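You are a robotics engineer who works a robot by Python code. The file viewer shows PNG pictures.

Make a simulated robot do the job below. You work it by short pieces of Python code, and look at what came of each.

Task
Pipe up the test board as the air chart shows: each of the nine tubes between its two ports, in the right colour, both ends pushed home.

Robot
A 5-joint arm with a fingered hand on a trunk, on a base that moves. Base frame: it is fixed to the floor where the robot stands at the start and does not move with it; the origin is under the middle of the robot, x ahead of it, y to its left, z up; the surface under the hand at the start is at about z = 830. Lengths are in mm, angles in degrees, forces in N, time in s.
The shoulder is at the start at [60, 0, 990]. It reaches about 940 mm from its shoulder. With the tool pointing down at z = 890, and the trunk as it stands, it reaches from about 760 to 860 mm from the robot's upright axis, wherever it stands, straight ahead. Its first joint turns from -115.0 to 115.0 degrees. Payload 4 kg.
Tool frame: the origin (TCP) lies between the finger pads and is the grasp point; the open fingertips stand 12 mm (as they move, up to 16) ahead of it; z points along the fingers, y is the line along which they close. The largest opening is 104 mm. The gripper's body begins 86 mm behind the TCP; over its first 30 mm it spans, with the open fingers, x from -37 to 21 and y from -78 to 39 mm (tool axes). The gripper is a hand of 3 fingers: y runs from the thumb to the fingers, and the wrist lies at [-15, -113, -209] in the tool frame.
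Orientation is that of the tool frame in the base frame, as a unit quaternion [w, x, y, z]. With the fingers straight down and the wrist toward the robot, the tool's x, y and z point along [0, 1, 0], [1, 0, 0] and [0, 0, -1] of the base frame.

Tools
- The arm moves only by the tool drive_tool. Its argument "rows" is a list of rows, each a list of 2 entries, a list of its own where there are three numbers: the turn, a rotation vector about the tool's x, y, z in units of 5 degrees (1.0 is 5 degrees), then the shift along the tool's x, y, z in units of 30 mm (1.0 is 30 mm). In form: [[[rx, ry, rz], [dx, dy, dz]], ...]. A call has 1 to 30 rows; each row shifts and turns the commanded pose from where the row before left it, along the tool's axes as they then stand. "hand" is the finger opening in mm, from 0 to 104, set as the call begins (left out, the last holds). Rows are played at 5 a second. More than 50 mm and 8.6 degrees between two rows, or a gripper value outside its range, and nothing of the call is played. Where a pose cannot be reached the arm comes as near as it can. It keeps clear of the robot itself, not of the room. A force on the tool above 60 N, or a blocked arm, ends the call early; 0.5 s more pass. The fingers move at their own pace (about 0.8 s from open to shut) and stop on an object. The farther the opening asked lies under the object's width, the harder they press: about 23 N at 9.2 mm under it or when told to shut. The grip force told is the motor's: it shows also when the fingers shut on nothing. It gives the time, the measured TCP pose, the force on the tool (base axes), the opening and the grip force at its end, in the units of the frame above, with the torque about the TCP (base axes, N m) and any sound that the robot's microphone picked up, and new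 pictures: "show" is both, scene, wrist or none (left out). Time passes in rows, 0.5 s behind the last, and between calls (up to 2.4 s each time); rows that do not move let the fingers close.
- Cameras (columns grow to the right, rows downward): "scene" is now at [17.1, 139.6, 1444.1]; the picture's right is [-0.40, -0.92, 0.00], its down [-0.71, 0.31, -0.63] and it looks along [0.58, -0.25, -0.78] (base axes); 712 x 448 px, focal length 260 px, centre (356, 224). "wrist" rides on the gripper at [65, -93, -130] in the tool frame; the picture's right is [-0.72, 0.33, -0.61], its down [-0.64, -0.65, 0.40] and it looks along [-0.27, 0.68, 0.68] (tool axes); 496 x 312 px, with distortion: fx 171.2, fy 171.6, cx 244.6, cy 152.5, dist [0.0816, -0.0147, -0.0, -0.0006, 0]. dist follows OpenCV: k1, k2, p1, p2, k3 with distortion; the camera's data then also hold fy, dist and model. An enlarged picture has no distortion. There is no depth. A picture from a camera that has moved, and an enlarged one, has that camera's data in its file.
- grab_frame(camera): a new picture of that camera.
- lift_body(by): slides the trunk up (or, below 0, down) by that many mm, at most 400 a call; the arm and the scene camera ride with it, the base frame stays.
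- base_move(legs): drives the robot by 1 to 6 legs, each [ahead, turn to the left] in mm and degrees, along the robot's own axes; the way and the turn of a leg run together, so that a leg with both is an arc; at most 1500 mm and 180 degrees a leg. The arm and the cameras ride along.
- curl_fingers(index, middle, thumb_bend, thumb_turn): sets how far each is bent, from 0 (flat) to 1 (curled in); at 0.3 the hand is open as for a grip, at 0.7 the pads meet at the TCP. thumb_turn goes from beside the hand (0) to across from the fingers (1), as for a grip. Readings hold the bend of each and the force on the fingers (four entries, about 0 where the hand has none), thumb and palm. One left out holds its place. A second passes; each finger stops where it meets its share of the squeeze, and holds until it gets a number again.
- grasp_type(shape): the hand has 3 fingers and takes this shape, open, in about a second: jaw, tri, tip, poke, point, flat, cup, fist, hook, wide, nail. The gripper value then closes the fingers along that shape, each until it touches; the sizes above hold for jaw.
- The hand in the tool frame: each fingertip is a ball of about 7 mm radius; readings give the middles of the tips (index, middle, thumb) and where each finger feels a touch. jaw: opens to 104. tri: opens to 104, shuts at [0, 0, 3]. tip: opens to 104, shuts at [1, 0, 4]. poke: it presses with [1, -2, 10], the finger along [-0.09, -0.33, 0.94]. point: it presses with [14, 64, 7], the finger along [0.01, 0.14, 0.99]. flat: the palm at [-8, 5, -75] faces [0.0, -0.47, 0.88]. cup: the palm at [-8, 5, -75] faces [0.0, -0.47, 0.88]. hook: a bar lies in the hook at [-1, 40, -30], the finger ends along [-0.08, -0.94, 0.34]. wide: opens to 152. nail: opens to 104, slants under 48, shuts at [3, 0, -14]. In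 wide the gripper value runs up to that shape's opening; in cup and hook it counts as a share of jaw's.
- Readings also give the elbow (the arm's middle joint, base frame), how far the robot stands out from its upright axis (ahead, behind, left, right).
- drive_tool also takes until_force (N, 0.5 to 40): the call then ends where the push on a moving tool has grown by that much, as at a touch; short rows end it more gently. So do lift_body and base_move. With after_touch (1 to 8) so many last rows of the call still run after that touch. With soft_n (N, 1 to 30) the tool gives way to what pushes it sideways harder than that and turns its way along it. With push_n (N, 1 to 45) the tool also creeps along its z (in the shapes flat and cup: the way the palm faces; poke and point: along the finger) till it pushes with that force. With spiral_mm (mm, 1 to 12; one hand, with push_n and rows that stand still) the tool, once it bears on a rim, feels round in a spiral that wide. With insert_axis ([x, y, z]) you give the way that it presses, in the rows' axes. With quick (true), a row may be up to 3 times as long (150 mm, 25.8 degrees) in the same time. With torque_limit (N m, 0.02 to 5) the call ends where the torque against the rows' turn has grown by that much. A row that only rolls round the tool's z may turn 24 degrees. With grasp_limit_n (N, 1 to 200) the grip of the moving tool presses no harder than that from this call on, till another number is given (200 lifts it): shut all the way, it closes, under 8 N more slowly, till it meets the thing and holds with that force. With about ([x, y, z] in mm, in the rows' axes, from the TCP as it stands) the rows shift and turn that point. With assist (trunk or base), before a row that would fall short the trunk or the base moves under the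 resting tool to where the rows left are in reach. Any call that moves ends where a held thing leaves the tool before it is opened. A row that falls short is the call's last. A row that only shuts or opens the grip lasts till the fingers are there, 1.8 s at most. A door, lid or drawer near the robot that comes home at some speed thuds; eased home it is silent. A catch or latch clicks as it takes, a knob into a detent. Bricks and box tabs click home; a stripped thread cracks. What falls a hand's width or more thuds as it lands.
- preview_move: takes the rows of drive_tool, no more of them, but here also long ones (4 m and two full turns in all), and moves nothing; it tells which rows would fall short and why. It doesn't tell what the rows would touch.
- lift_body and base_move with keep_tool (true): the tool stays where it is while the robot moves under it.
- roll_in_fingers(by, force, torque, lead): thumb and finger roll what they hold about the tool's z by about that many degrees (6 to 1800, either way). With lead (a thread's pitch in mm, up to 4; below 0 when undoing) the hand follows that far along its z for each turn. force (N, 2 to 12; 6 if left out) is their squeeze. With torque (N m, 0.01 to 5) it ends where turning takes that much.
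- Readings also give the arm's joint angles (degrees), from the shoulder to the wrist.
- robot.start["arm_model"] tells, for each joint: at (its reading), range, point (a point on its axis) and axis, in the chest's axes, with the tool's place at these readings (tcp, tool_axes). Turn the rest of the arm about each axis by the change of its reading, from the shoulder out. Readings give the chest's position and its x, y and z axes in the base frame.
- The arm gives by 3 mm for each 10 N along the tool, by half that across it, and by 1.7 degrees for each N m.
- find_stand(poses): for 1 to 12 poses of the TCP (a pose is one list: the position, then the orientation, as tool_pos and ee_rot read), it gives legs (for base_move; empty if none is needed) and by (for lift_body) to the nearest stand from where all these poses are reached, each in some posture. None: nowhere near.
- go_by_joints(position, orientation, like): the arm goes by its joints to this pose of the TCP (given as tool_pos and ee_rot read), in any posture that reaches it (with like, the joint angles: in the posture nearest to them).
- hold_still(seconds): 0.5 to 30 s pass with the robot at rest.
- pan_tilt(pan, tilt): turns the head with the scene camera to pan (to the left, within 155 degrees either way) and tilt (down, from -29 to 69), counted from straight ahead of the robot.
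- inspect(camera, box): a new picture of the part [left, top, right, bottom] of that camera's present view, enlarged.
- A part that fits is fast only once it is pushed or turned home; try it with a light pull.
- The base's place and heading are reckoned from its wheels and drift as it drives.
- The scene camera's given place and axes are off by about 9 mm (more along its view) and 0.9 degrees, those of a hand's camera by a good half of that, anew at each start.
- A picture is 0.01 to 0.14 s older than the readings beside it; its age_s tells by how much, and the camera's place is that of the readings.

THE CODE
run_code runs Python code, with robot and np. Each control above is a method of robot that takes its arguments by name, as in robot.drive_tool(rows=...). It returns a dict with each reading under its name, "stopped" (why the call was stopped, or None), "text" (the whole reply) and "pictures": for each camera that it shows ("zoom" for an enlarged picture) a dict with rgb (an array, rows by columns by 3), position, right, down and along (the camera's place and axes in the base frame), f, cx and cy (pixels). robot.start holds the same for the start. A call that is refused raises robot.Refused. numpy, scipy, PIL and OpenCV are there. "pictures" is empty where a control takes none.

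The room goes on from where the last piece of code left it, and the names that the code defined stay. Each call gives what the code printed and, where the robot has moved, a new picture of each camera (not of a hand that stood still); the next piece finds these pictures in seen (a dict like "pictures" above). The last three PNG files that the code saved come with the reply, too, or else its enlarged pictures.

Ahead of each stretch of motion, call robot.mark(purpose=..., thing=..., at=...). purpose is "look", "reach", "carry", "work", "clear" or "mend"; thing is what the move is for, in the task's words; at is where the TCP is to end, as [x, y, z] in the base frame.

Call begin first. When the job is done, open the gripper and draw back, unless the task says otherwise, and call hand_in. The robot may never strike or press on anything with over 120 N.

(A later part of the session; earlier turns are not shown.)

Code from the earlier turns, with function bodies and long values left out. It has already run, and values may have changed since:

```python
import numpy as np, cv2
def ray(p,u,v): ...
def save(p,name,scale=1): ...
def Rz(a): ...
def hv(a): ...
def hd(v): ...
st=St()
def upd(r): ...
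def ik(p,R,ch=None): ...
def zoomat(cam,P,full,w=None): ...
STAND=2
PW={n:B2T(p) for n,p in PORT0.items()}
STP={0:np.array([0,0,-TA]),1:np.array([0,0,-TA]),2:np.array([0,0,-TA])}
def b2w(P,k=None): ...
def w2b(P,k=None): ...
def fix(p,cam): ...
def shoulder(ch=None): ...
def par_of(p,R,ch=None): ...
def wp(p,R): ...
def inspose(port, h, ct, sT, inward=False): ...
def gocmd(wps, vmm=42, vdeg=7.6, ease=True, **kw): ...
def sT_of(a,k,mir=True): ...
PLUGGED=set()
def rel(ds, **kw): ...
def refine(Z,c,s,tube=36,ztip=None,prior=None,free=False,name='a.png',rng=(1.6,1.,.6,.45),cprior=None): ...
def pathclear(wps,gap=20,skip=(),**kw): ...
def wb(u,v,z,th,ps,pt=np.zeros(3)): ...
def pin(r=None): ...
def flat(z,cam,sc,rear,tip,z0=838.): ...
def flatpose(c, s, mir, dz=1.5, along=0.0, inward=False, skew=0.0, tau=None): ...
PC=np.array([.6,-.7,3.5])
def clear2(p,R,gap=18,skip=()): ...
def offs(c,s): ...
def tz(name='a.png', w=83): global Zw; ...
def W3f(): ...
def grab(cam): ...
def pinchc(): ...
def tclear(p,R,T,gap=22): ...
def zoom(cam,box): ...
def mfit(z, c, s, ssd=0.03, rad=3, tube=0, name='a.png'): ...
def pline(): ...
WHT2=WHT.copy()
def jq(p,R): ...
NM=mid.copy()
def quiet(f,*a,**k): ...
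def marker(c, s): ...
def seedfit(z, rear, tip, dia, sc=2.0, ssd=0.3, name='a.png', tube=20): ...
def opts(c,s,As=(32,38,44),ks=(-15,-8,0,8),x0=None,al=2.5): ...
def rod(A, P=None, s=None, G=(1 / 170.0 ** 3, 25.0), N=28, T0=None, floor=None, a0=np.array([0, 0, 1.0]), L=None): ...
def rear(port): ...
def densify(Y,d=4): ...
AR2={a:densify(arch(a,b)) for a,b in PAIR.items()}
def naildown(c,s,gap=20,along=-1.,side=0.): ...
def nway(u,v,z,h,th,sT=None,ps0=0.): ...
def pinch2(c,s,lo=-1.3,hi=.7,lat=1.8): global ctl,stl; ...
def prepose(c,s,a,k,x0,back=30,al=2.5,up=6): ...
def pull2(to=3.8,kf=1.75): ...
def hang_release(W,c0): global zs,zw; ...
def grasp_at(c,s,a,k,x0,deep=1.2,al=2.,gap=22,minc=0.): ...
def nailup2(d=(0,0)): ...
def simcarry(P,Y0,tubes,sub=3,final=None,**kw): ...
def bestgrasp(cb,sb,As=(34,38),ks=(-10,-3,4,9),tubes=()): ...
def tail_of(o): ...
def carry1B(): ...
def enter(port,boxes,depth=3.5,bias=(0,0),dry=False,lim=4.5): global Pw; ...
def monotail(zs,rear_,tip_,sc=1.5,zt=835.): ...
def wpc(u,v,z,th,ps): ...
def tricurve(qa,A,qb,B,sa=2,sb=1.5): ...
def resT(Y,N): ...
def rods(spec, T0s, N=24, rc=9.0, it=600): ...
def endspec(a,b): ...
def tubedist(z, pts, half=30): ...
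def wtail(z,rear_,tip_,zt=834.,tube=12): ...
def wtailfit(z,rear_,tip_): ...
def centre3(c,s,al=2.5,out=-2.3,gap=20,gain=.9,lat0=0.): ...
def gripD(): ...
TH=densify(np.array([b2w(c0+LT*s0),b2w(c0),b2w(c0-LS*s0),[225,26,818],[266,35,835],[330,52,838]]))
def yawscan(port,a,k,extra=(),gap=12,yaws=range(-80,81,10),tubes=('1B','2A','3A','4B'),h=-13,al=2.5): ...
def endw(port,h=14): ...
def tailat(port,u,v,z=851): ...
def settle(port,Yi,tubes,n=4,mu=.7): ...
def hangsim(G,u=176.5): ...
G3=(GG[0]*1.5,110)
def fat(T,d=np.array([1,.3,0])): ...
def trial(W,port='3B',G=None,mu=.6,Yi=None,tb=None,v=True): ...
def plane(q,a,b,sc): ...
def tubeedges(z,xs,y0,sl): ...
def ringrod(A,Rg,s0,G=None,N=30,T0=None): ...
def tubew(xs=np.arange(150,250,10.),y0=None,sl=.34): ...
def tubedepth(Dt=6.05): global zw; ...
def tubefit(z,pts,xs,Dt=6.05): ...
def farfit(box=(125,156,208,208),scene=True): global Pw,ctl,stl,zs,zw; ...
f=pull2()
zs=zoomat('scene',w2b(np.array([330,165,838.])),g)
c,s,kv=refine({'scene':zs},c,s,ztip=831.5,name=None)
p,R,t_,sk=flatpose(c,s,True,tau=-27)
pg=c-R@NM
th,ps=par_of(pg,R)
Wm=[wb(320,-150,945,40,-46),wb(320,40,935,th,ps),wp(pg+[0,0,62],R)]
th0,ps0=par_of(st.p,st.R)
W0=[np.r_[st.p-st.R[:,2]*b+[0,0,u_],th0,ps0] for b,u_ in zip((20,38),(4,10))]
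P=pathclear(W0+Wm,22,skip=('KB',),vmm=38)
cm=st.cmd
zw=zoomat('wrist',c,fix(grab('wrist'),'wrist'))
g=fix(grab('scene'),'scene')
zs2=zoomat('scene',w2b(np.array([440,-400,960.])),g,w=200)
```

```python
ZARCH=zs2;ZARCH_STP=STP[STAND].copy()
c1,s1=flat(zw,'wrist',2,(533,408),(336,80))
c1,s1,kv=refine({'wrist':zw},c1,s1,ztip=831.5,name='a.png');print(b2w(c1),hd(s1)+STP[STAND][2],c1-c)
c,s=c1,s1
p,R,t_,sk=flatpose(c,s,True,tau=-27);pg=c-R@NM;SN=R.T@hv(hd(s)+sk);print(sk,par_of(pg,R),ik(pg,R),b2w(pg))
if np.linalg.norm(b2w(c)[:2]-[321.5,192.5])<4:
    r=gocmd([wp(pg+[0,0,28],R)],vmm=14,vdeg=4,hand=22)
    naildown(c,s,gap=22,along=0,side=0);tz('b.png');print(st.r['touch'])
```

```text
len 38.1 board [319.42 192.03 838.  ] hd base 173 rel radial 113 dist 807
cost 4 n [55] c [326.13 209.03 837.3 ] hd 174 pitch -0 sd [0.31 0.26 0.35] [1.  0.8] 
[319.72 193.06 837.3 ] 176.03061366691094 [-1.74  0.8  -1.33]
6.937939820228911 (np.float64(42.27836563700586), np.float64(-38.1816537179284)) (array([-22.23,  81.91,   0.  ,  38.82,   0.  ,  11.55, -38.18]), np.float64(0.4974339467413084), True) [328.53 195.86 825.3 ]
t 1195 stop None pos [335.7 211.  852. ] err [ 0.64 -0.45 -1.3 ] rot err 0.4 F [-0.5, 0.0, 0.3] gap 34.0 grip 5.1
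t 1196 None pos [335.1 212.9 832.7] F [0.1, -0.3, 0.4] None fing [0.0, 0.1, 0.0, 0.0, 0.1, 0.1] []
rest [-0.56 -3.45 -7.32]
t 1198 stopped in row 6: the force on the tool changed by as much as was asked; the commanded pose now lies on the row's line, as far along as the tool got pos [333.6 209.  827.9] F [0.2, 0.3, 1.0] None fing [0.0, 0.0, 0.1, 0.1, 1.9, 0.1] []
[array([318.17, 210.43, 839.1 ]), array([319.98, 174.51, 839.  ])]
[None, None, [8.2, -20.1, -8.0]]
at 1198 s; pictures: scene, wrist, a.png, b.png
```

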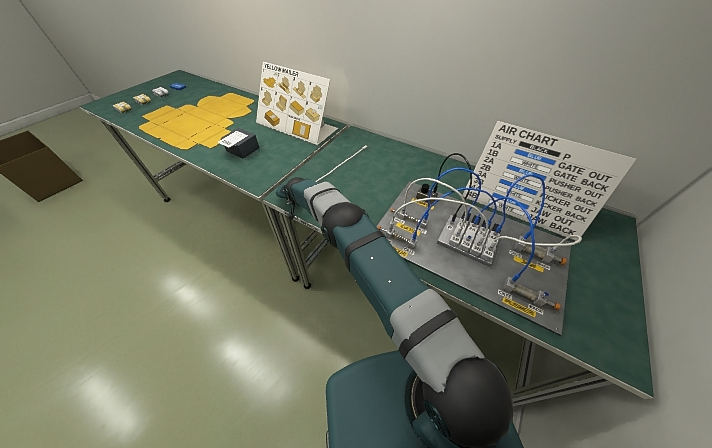

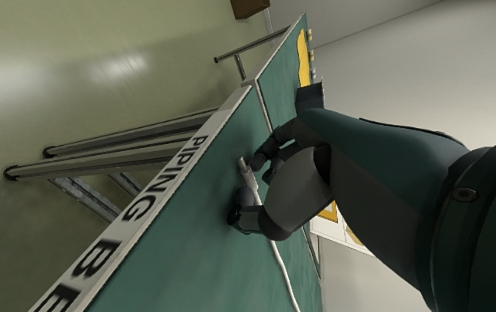

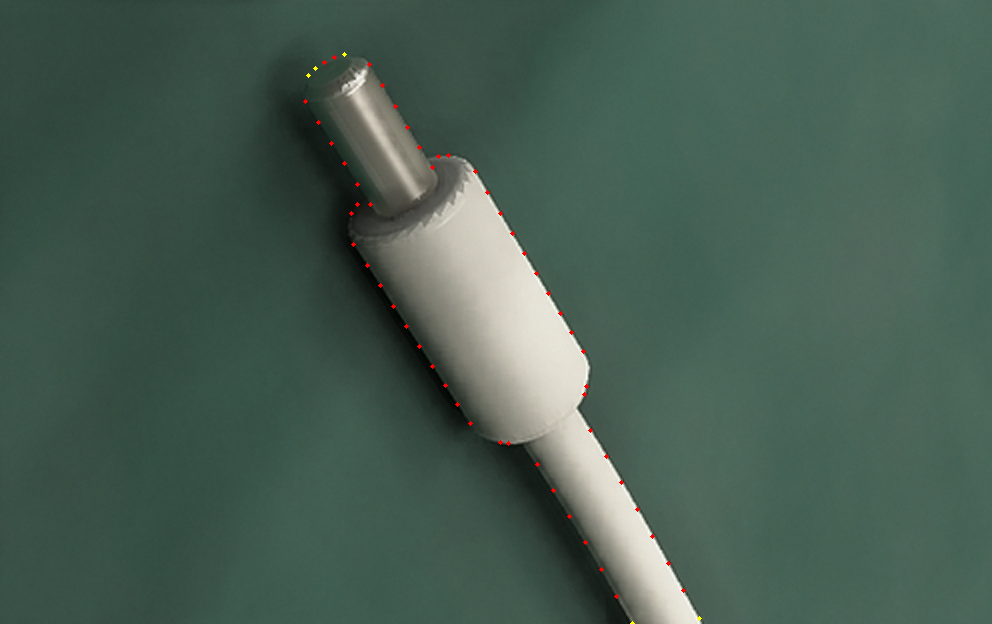

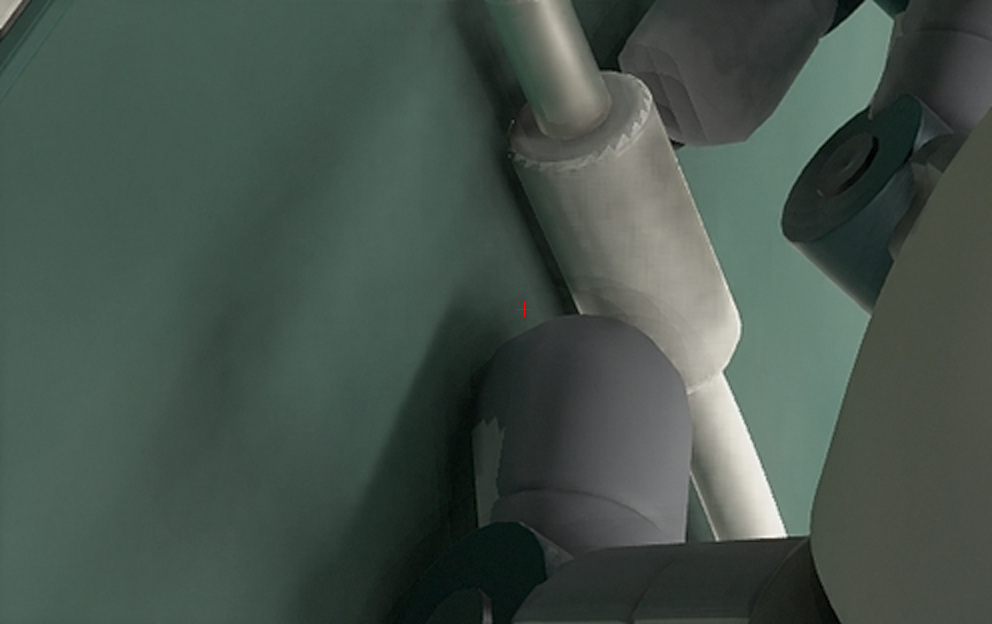

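```python
nailup2(d=(-6,-6))
```

```text
t 1200 None gap 6.9 grip 5.1 [6.5, 0.0, 0.1, 0.0, 6.9, 0.1] [[3.2, 9.7, -12.8], [-9.1, -3.1, -56.8], [2.7, -12.9, -15.3]] [[4.5, 4.0, -10.7], None, [2.1, -8.2, -9.7]] [-0.1, -0.62, 3.14]
t 1201 None pos [329.6 203.7 848.3] F [0.3, 0.4, -0.7] None fing [3.5, 0.0, 0.0, 0.0, 3.8, 0.0] []
t 1201.2 F 3.5 3.8 tips [  3.6   9.1 -13. ] [  2.7 -12.5 -16.1] dist 21.8 axis pt [ 5.48 -2.44 -9.1 ] bias [ 2.27 -1.08  4.91]
5.4
at 1201 s; pictures: scene, wrist, b.png
```

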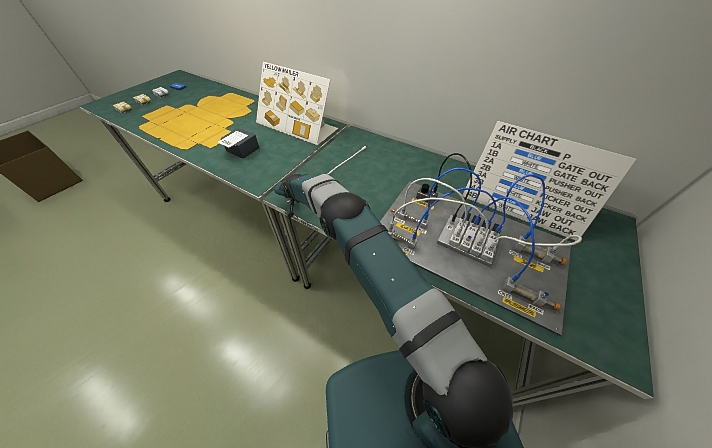

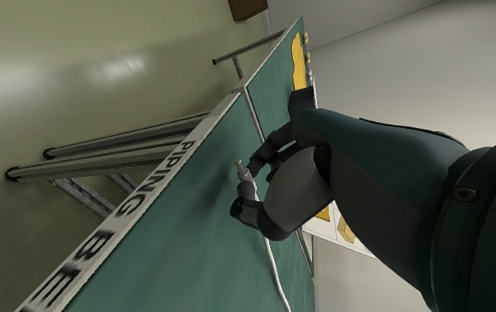

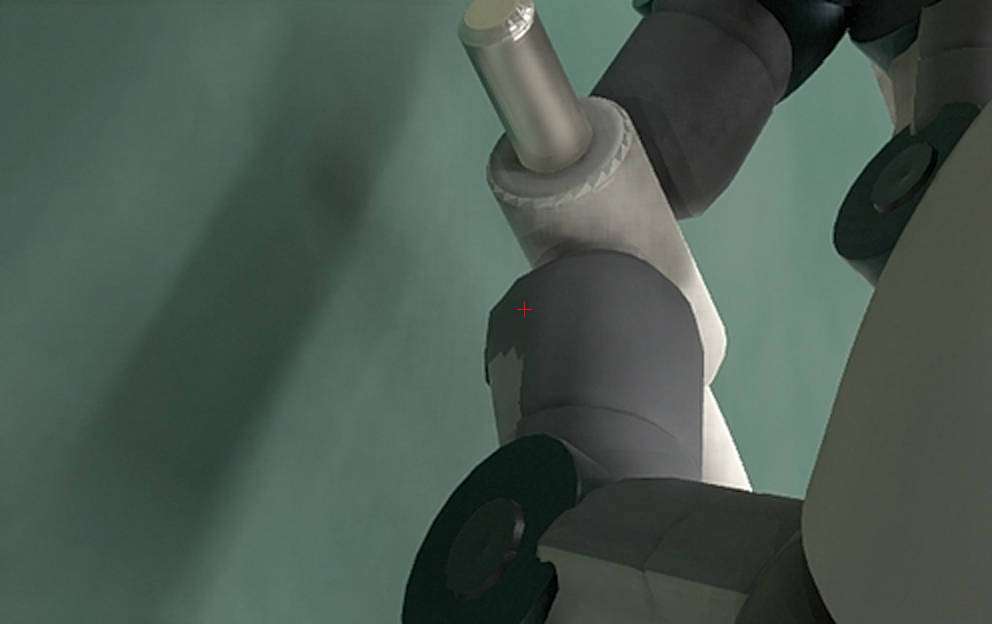

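```python
W=[nway(280,132,858,-174,41,ps0=-38),nway(225,62,849,-168,39,ps0=-39),nway(185,20,826,-165,36,ps0=-40),nway(167,8,810,-164,35,ps0=-40)]
P=pathclear(W,12,vmm=26,vdeg=5)
robot.mark(purpose='carry',thing='white tube for 2B to PUSHER BACK, plug over the bench edge',at=W[-1][:3].round().tolist())
r=gocmd(W,vmm=26,vdeg=5);m=pin();tz('b.png')
if m is not None:
    c0=w2b(np.array([176,14,784.]));s0=hv(-164-STP[STAND][2])*np.cos(np.radians(33));s0[2]=-np.sin(np.radians(33))
    p,R,x,pre=prepose(c0,s0,39,-3,(88,0));print(x,b2w(p),b2w(pre),jq(p,R),clear2(p,R,22))
    th0,ps0=par_of(st.p,st.R);W=[np.r_[st.p+[-3,-3,14],th0+8,ps0+8],np.r_[pre,x]]
    P=pathclear(W,32,vmm=22,vdeg=8);print([tclear(a,b,TH,32)[0] for a,b in P])
    robot.mark(purpose='reach',thing='hanging plug of the white tube for PUSHER BACK',at=p.round().tolist())
    hang_release(W,c0)
    g=fix(grab('scene'),'scene');zs=zoomat('scene',c0,g);save(zs,'s.png',1.4)
```

```text
n 11 all ok True qmin [-28.  55.   0.  54.   0. -44. -51.] qmax [-22.  73.   0. 112.   0.   5. -39.]
[3.3, 2.8, 2.0, 0.9, -0.8, 11.0, 26.4, 41.5, 57.3, 70.3, 76.8]
t 1204 stop None pos [175.5  35.6 798.9] err [-0.47 -0.17 -1.33] rot err 0.2 F [-0.4, -0.2, 0.6] gap 6.0 grip 3.3
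t 1203.8 F 3.5 3.6 tips [  2.9   8.9 -12.4] [  2.7 -12.5 -16.1] dist 21.7 axis pt [ 1.3  -1.98 -8.99] bias [-1.39 -0.86  4.92]
[94.7   0.02] [179.78  16.89 787.51] [167.36  39.18 809.78] (True, [-25, 75, 52, 58, 0]) (75.7, 35.0, [-3.0, 26.0, -82.0])
n 12 all ok True qmin [-28.  52.   0.  46.   0. -39. -48.] qmax [-26.  76.   0. 112.   0.  63.   0.]
[75.9, 79.7, 82.5, 85.2, 84.8, 80.7, 76.7, 72.7, 67.1, 59.6, 53.9, 51.5]
[16, 18, 17, 17, 16, 16, 16, 18, 20, 23, 26, 28]
t 1205 None gap 32.7 grip 0.1 [0.1, 0.1, 0.0, 0.1, 0.0, 0.1] [[2.2, 24.0, -13.8], [-8.6, -4.5, -48.1], [0.9, -24.9, -15.3]] None [0.11, 0.02, -0.33]
t 1208 stop None pos [165.7  62.1 809.1] err [-1.54  0.18 -0.68] rot err 0.4 F [-0.2, -0.1, -0.1] gap 32.7 grip 0.2
(52.5, [-12.0, 33.0, -72.0])
at 1209 s; pictures: scene, wrist, b.png, a.png, s.png
```

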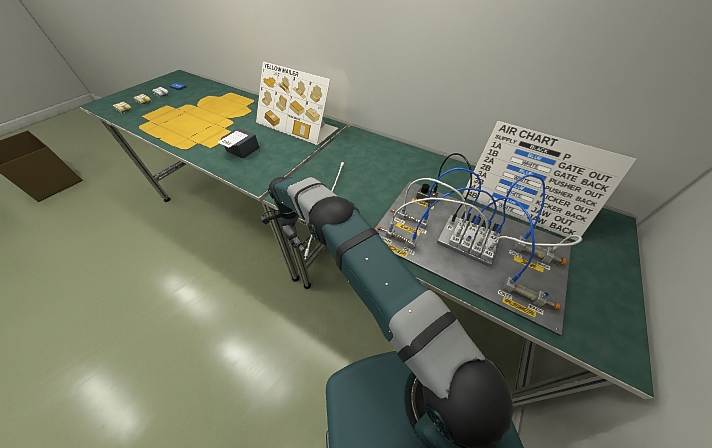

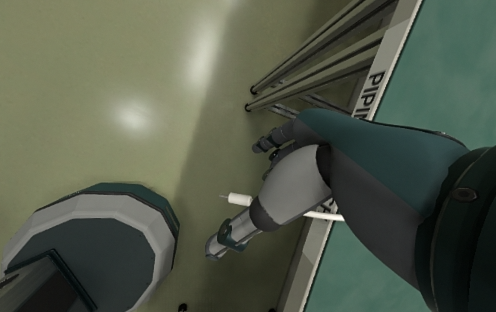

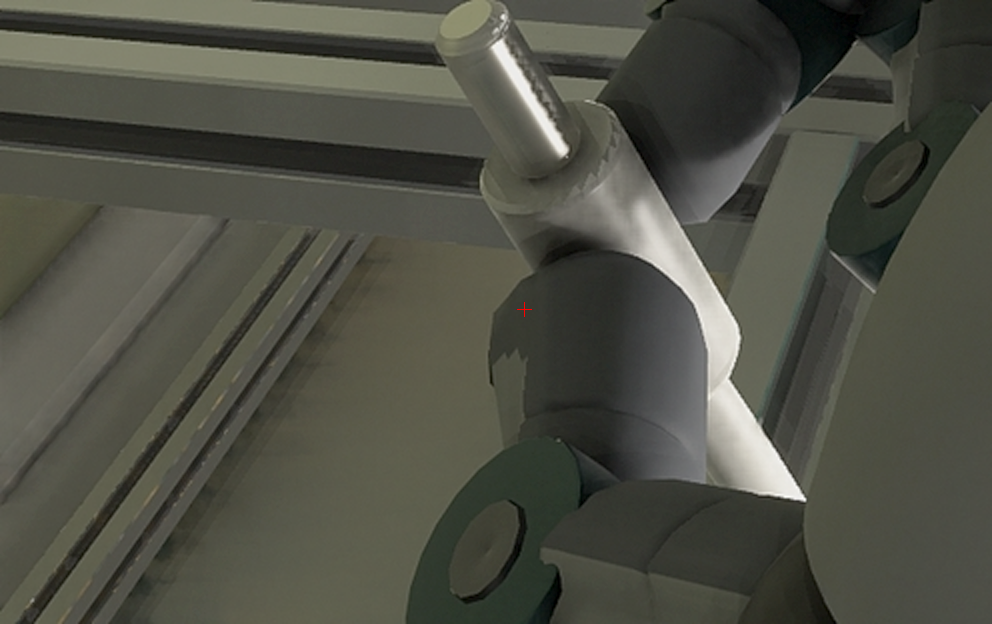

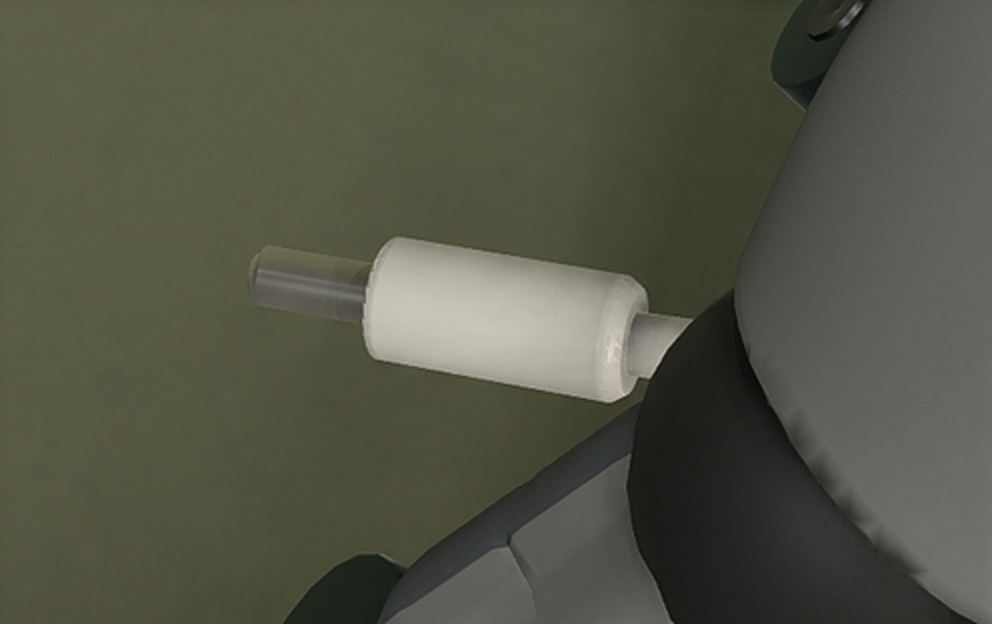

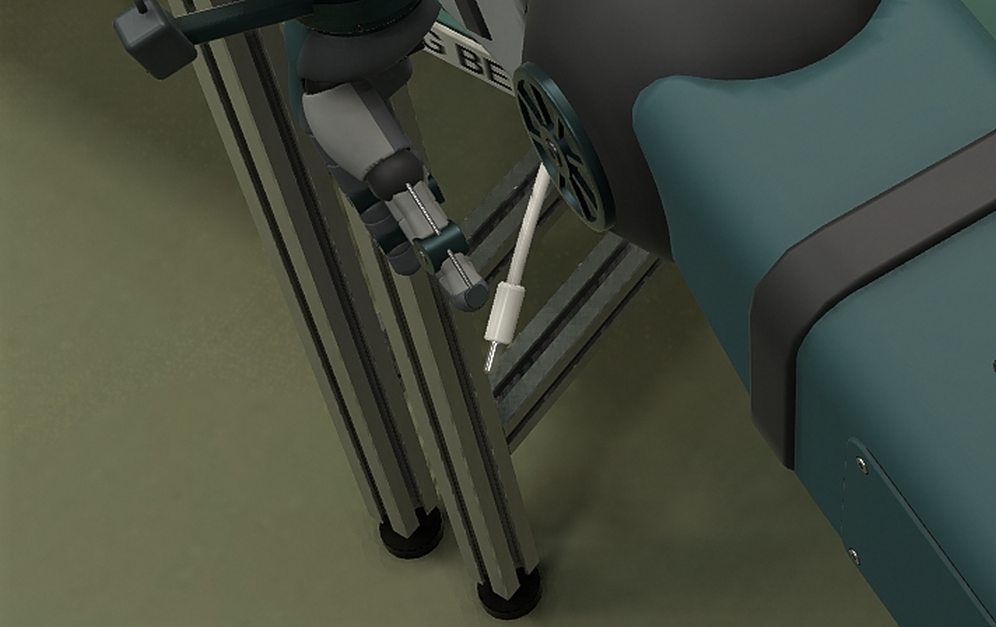

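```python
c,s=seedfit(zw,(626,340),(256,275),126,name=None)
c,s,_=refine({'wrist':zw,'scene':zs},c,s,name=None);print(b2w(c),hd(s)+STP[STAND][2],np.degrees(np.arcsin(s[2])))
g=fix(grab('scene'),'scene');z=zoomat('scene',w2b(np.array([620,140,835.])),g);save(z,'s.png',1.4)
YP,_,_=rod(rear('PB'),np.array([325,-365,860.]),G=G3);YP=densify(YP)
def yaw2(port,a,k,yaws,T,gap=12,h=-13,al=2.5):
    sT=sT_of(a,k,True);ct=PC+al*sT;p_,R_=inspose(port,h,ct,sT);P0=w2b(PW[port])
    for y in yaws:
        Rr=Rz(y)@R_;pp=P0+Rz(y)@(p_-P0)
        print(port,a,k,'az %.0f'%(hd(P0-shoulder())+STP[STAND][2]+y),clear2(pp,Rr,gap,skip=(port,))[:2],{n:tclear(pp,Rr,t,gap) for n,t in T.items()})
for a in (35,42): yaw2('PB',a,-8,(0,13,25,35),{'2A':AR2['2A'],'own':YP[8:],'4B':densify(WHT2)})
```

```text
cost 4 n [47] c [175.2   37.38 784.69] hd -166 pitch -34 sd [0.3  0.29 0.8 ] [0.4 1.9] 
score 91 board [176.37  15.01 784.69] hd -163 pitch -34
outward 33.4 along 8.4 toward index 3.2 skew -1 a,k [39. -2.]
cost 30 n [43, 55] c [176.38  36.65 782.61] hd -167 pitch -32 sd [0.11 0.05 0.13] [0.2 0.5] 
[177.59  14.34 782.61] -164.10108396317256 -31.750679268606582
PB 35 -8 az -23 (29.4, 42.4) {'2A': (20, [-4.0, 13.0, -90.0]), 'own': (-9, [-4.0, 13.0, -90.0]), '4B': (54, [-3.0, 26.0, -82.0])}
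PB 35 -8 az -10 (29.4, 42.5) {'2A': (21, [-3.0, 26.0, -82.0]), 'own': (-5, [-4.0, 13.0, -90.0]), '4B': (62, [-3.0, 26.0, -82.0])}
PB 35 -8 az 2 (29.4, 38.8) {'2A': (23, [6.0, 35.0, -72.0]), 'own': (-1, [-3.0, 26.0, -82.0]), '4B': (70, [-3.0, 26.0, -82.0])}
PB 35 -8 az 12 (29.4, 35.7) {'2A': (28, [5.0, 36.0, -64.0]), 'own': (1, [-9.0, 13.0, -36.0]), '4B': (76, [-12.0, 33.0, -72.0])}
PB 42 -8 az -23 (30.0, 40.0) {'2A': (11, [-3.0, 26.0, -82.0]), 'own': (2, [-4.0, 13.0, -90.0]), '4B': (60, [-3.0, 26.0, -82.0])}
PB 42 -8 az -10 (30.0, 35.3) {'2A': (15, [6.0, 35.0, -72.0]), 'own': (6, [-9.0, 13.0, -36.0]), '4B': (69, [-3.0, 26.0, -82.0])}
PB 42 -8 az 2 (30.0, 32.6) {'2A': (21, [6.0, 35.0, -72.0]), 'own': (6, [-9.0, 13.0, -36.0]), '4B': (78, [-12.0, 33.0, -72.0])}
PB 42 -8 az 12 (30.0, 31.1) {'2A': (27, [5.0, 37.0, -56.0]), 'own': (6, [-9.0, 13.0, -36.0]), '4B': (85, [-12.0, 33.0, -72.0])}
at 1209 s; pictures: s.png
```

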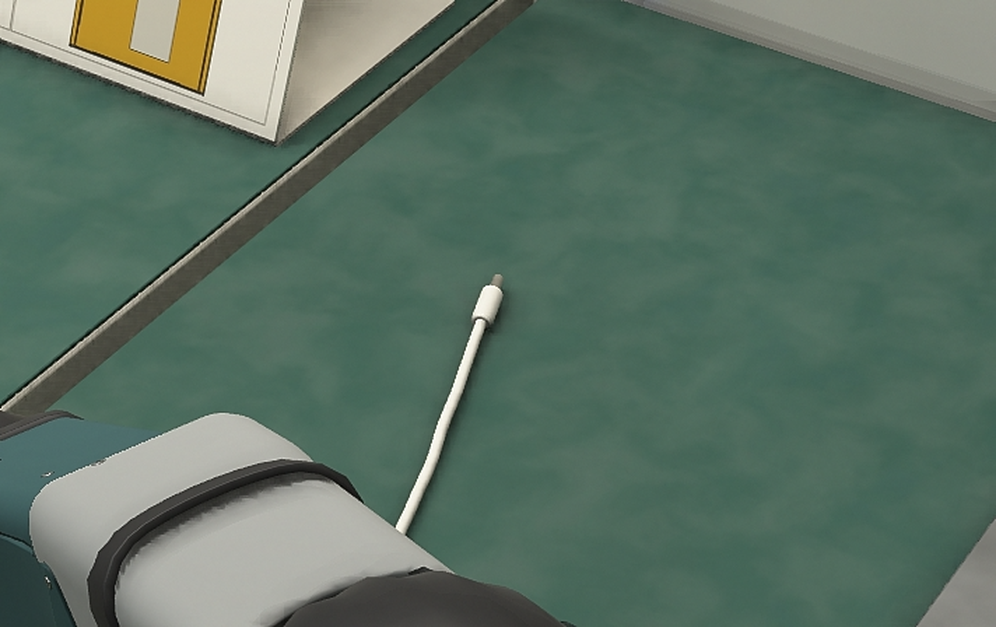

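```python
zr=zoom('scene',[470,200,712,448]);save(zr,'a.png',2);q=fix(grab('scene'),'scene')
for px in ((645,221),(680,194),(710,171)):
    o_,d=ray(q,*px);ob=b2w(o_);db=Rz(STP[STAND][2])@d;print((ob+db*(950-ob[0])/db[0]).round())
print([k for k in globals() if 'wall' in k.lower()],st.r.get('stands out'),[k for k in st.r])
```

```text
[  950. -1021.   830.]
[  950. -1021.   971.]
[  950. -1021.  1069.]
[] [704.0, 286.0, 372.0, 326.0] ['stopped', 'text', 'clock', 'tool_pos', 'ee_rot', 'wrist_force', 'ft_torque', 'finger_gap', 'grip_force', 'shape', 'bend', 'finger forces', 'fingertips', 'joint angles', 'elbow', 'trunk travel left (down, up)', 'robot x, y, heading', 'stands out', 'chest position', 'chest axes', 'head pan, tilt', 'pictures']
at 1209 s; pictures: a.png
```

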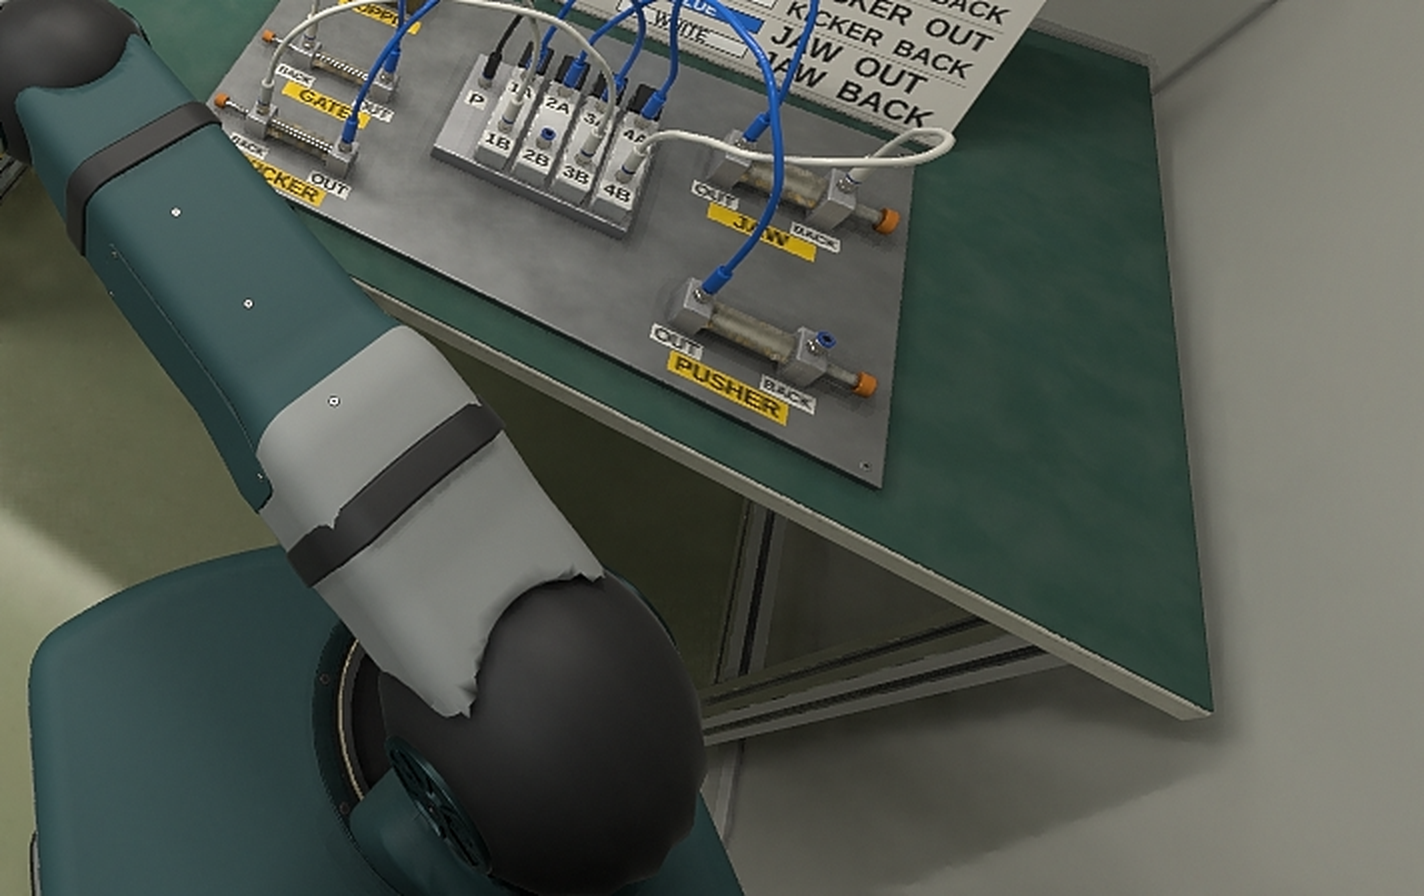

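```python
ct_,st_=flat(z,'scene',1.4,(484,320),(498,277));CTAIL=b2w(ct_)
opts(c,s,As=(42,),ks=(-3,),x0=(92,0))
c,s=grasp_at(c,s,42,-3,(92,0),deep=2.0,al=2.5,gap=22,minc=5)
```

```text
len 39.2 board [621.71 149.7  838.  ] hd base 20 rel radial -23 dist 956
42 -3 [94. -3.] (True, [-25, 75, 53, 56, -3]) (76.0, 37.3, [-4.0, 13.0, -90.0])
[93.68 -3.27] (75.5, 36.1, [-4.0, 13.0, -90.0]) (True, [-25, 74, 53, 56, -3])
t 1211 stop None pos [182.2  37.4 785.6] err [ 0.27 -0.5   0.21] rot err 0.1 F [0.1, -1.0, 0.3] gap 31.8 grip 2.6
t 1212 None gap 23.0 grip 0.1 [0.1, 0.0, 0.0, 0.0, 0.1, 0.0] [[0.4, 14.0, 3.4], [-9.3, -3.2, -47.5], [-0.5, -17.5, 1.9]] None [0.03, -0.14, 0.17]
cost 2 n [36] c [176.38  37.35 786.23] hd -166 pitch -33 sd [0.31 0.21 0.96] [0.2 1.4] 
score 54
outward -4.6 along 1.9 toward index -0.7 skew 1 a,k [41. -2.]
mark -1.8
at 1212 s; pictures: scene, wrist, b.png, a.png
```

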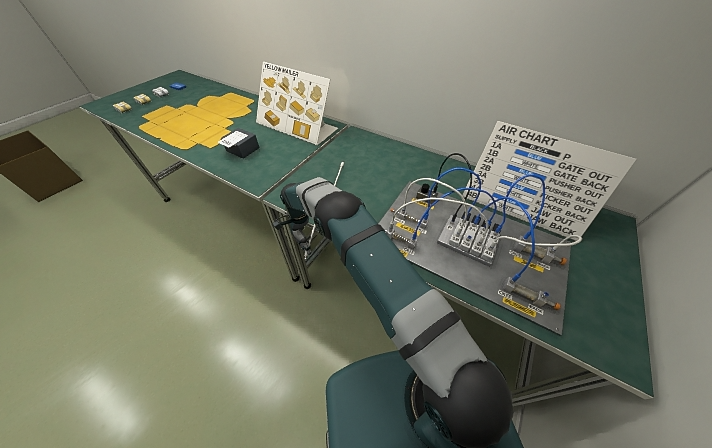

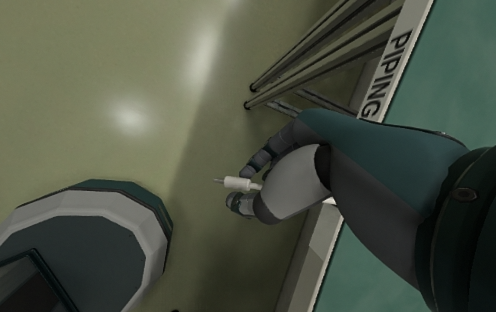

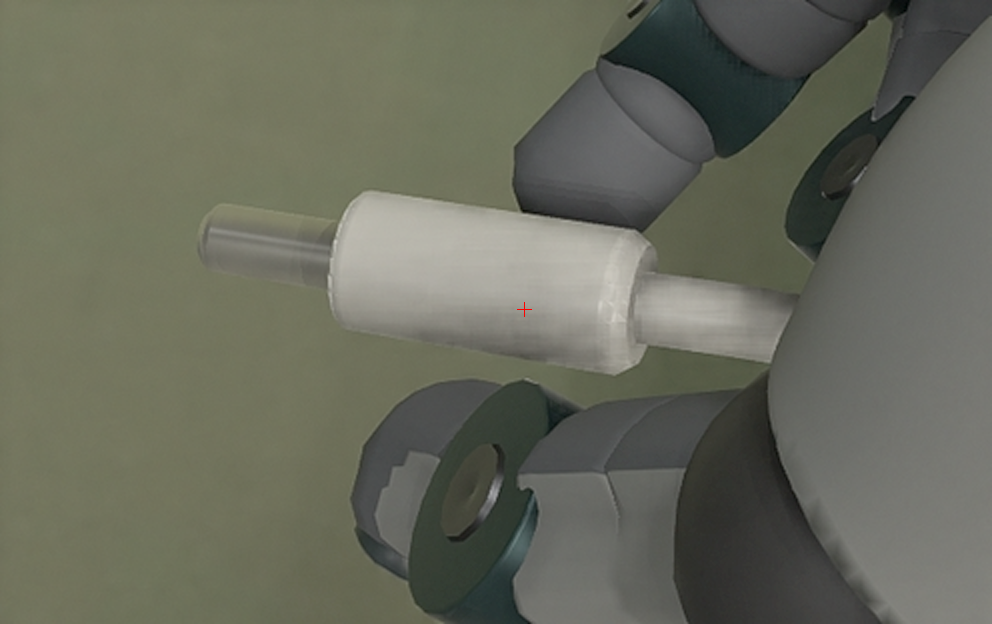

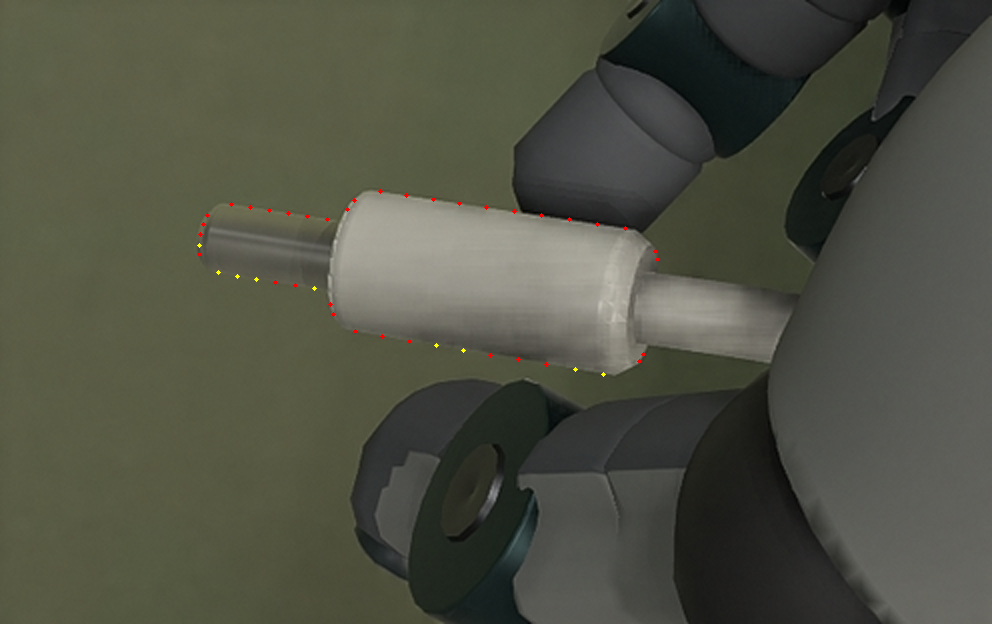

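```python
c,s=centre3(c,s,al=2.5,out=-2.3,gap=22,gain=.95,lat0=-.5);print(st.r['fingertips'])
```

```text
move [-0.75  1.52  1.55] (74.3, 36.2, [-3.0, 26.0, -82.0])
cost 7 n [57] c [174.84  38.4  786.06] hd -166 pitch -35 sd [0.27 0.19 0.81] [0.2 1.3] 
score 99
outward -3.7 along 1.8 toward index -1.2 skew 1 a,k [40. -1.]
mark -1.1 [0.0, 0.0, 0.1, 0.0, 0.0, 0.0] [-0.11, 0.15, -0.12]
[[0.2, 17.5, 4.0], [-9.3, -3.2, -47.5], [-0.6, -19.4, 2.8]]
at 1213 s; pictures: scene, wrist, b.png, a.png
```

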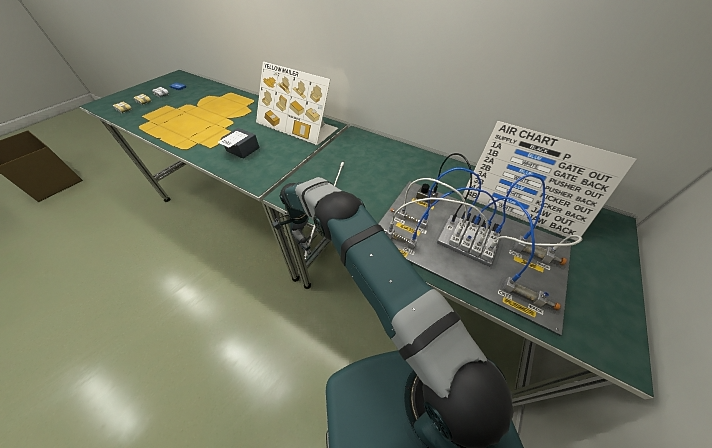

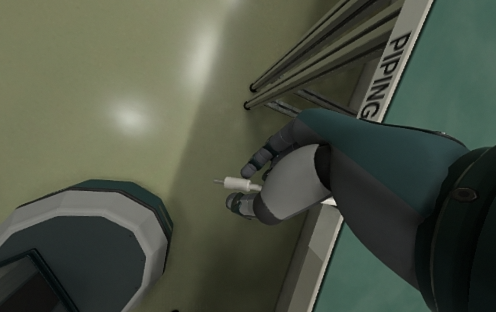

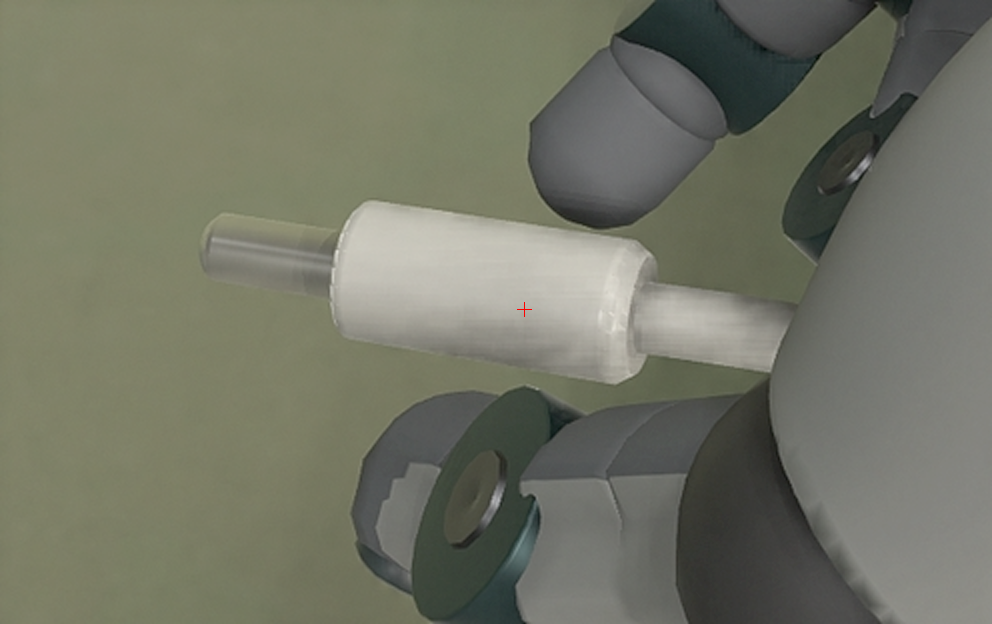

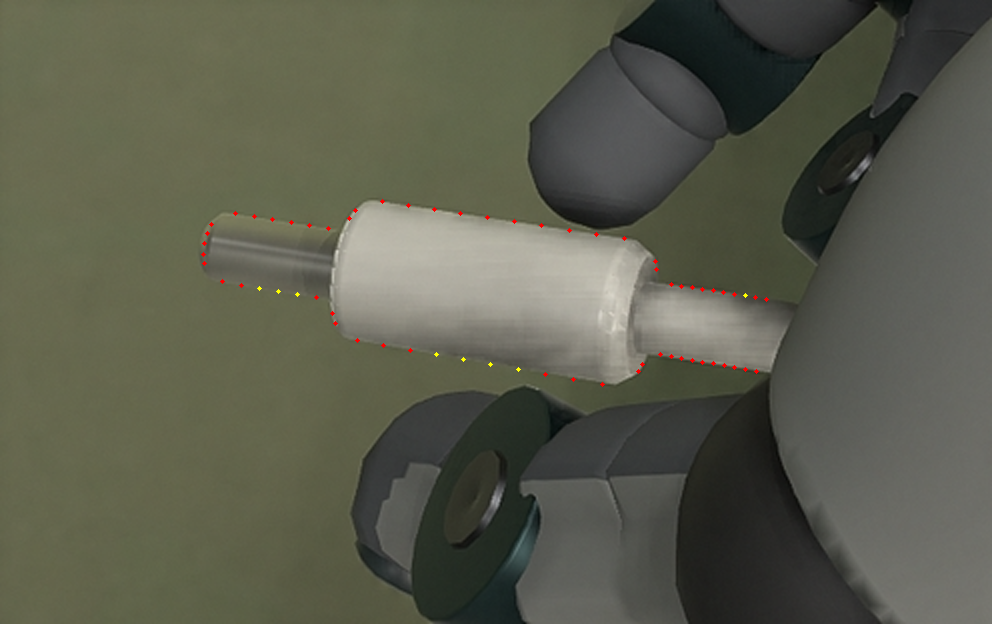

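```python
c,s=centre3(c,s,al=2.2,out=-2.6,gap=22,gain=.95,lat0=-.7)
d,_=quiet(offs,c,s)
if -3.2<d<-1.6 and -1.5<marker(c,s)<-.4: print(pinch2(c,s,lo=-3.2,hi=-1.6));gripD()
```

```text
move [-0.4   0.49  1.07] (75.9, 37.8, [-4.0, 13.0, -90.0])
cost 4 n [54] c [174.39  37.29 785.65] hd -166 pitch -34 sd [0.26 0.18 0.76] [0.2 1.5] 
score 97
outward -1.4 along 1.8 toward index 0.2 skew 1 a,k [40. -2.]
mark -0.8 [0.0, 0.1, 0.0, 0.1, 0.0, 0.1] [0.04, 0.0, -0.18]
at 1213 s; pictures: scene, wrist, b.png, a.png
```

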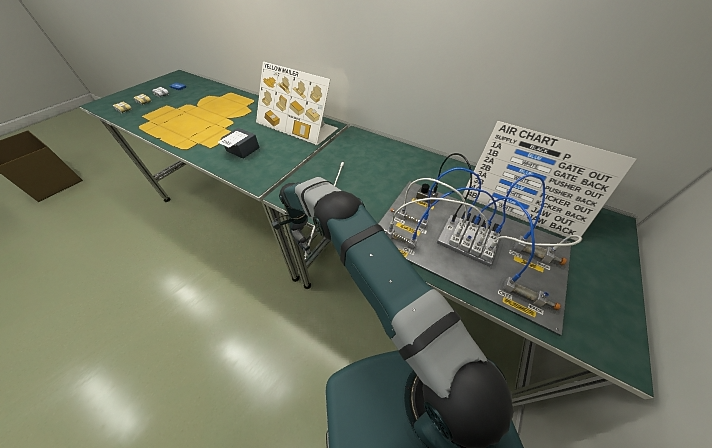

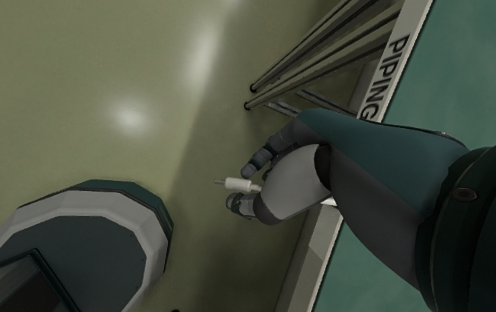

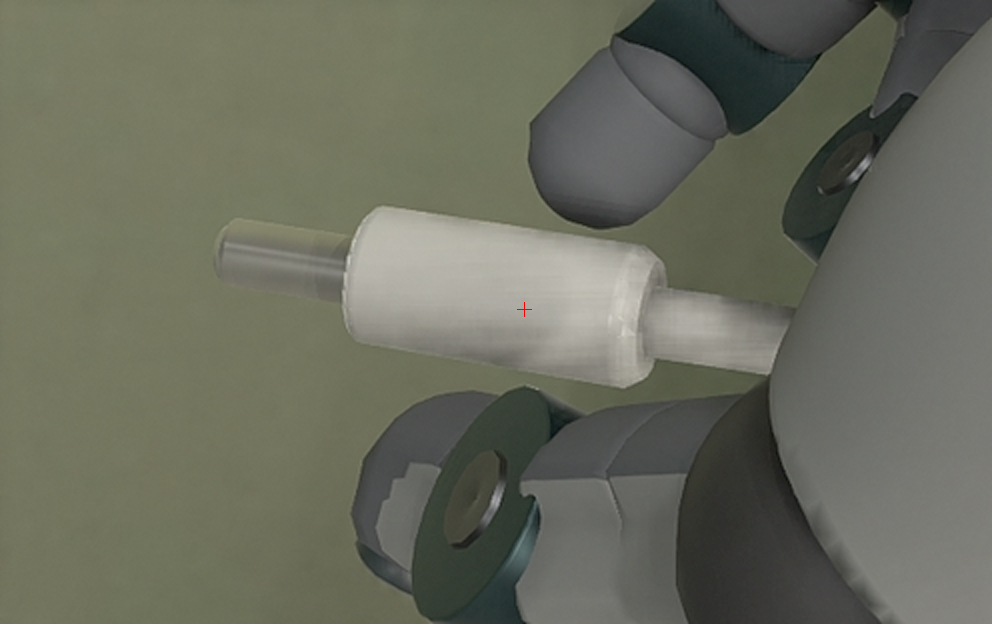

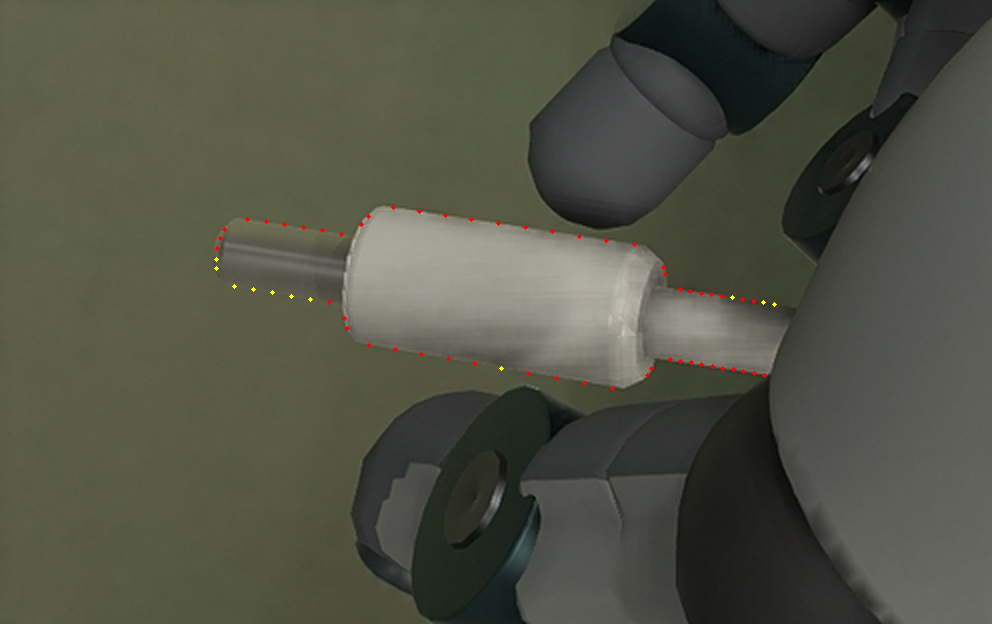

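```python
o=[]
for bxx in ([196,160,279,212],[200,158,283,210],[192,162,275,214],[198,164,281,216]):
    z_=zoom('wrist',bxx)
    for tb in (0,10):
        c_,s_=quiet(mfit,z_,c,s,ssd=.03,tube=tb,name=None,rad=1.5);d,n_=quiet(offs,c_,s_);o.append((d,(c_-pinchc())@pline()))
print(np.round(o,1).tolist(),np.mean(o,0))
```

```text
[[-1.1, 0.4], [-1.4, 0.2], [-1.1, 0.4], [-1.4, 0.2], [-1.1, 0.4], [-1.3, 0.3], [-1.3, 0.3], [-1.5, 0.1]] [-1.28  0.25]
at 1213 s; pictures: 2079_zoom.png, 2080_zoom.png, 2081_zoom.png
```

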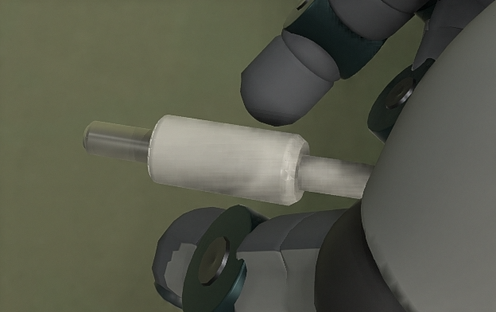

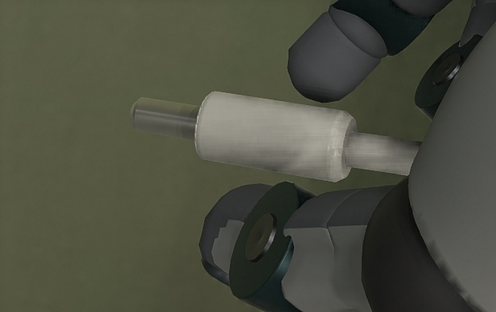

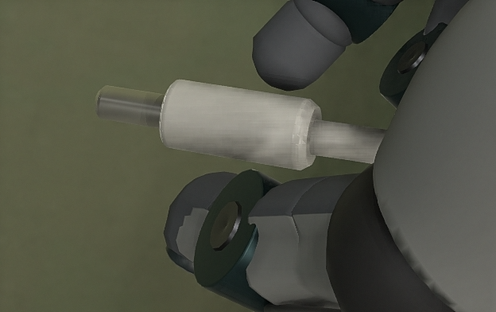

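```python
c,s=centre3(c,s,al=2.2,out=-2.4,gap=22,gain=1.,lat0=-.2)
d,_=quiet(offs,c,s)
if -3.2<d<-1.75 and -1.7<marker(c,s)<-.5: print(pinch2(c,s,lo=-3.2,hi=-1.7));gripD()
```

```text
move [ 0.95 -0.42 -0.52] (76.5, 38.5, [-4.0, 13.0, -90.0])
cost 5 n [57] c [174.62  37.5  786.31] hd -166 pitch -34 sd [0.27 0.18 0.77] [0.2 1.4] 
score 97
outward -2.6 along 2.2 toward index -0.7 skew 0 a,k [41. -2.]
mark -0.8 [0.1, 0.0, 0.0, 0.0, 0.1, 0.1] [0.15, -0.21, -0.22]
t 1216 None gap 9.6 grip 11.7 [10.1, 0.0, 0.0, 0.1, 10.1, 0.0] [[1.1, 9.2, 2.8], [-8.7, -2.8, -54.2], [-0.2, -11.8, 3.4]] [[1.2, 5.0, 3.1], None, [0.1, -6.0, 3.1]] [0.12, 0.18, 0.19]
t 1216.2 F 10.1 10.1 tips [1.1 9.2 2.8] [ -0.2 -11.8   3.4] dist 21.0 axis pt [ 0.86 -0.5   3.15] bias [0.41 0.   0.11]
cost 3 n [30] c [174.93  36.98 784.66] hd -167 pitch -32 sd [0.24 0.18 0.81] [0.3 1.8] 
outward -1.0 along 2.8 toward index 0.3 skew -2 a,k [42. -3.]
False
marker -0.82 yc -1.30 D -0.4
at 1216 s; pictures: scene, wrist, a.png, b.png
```

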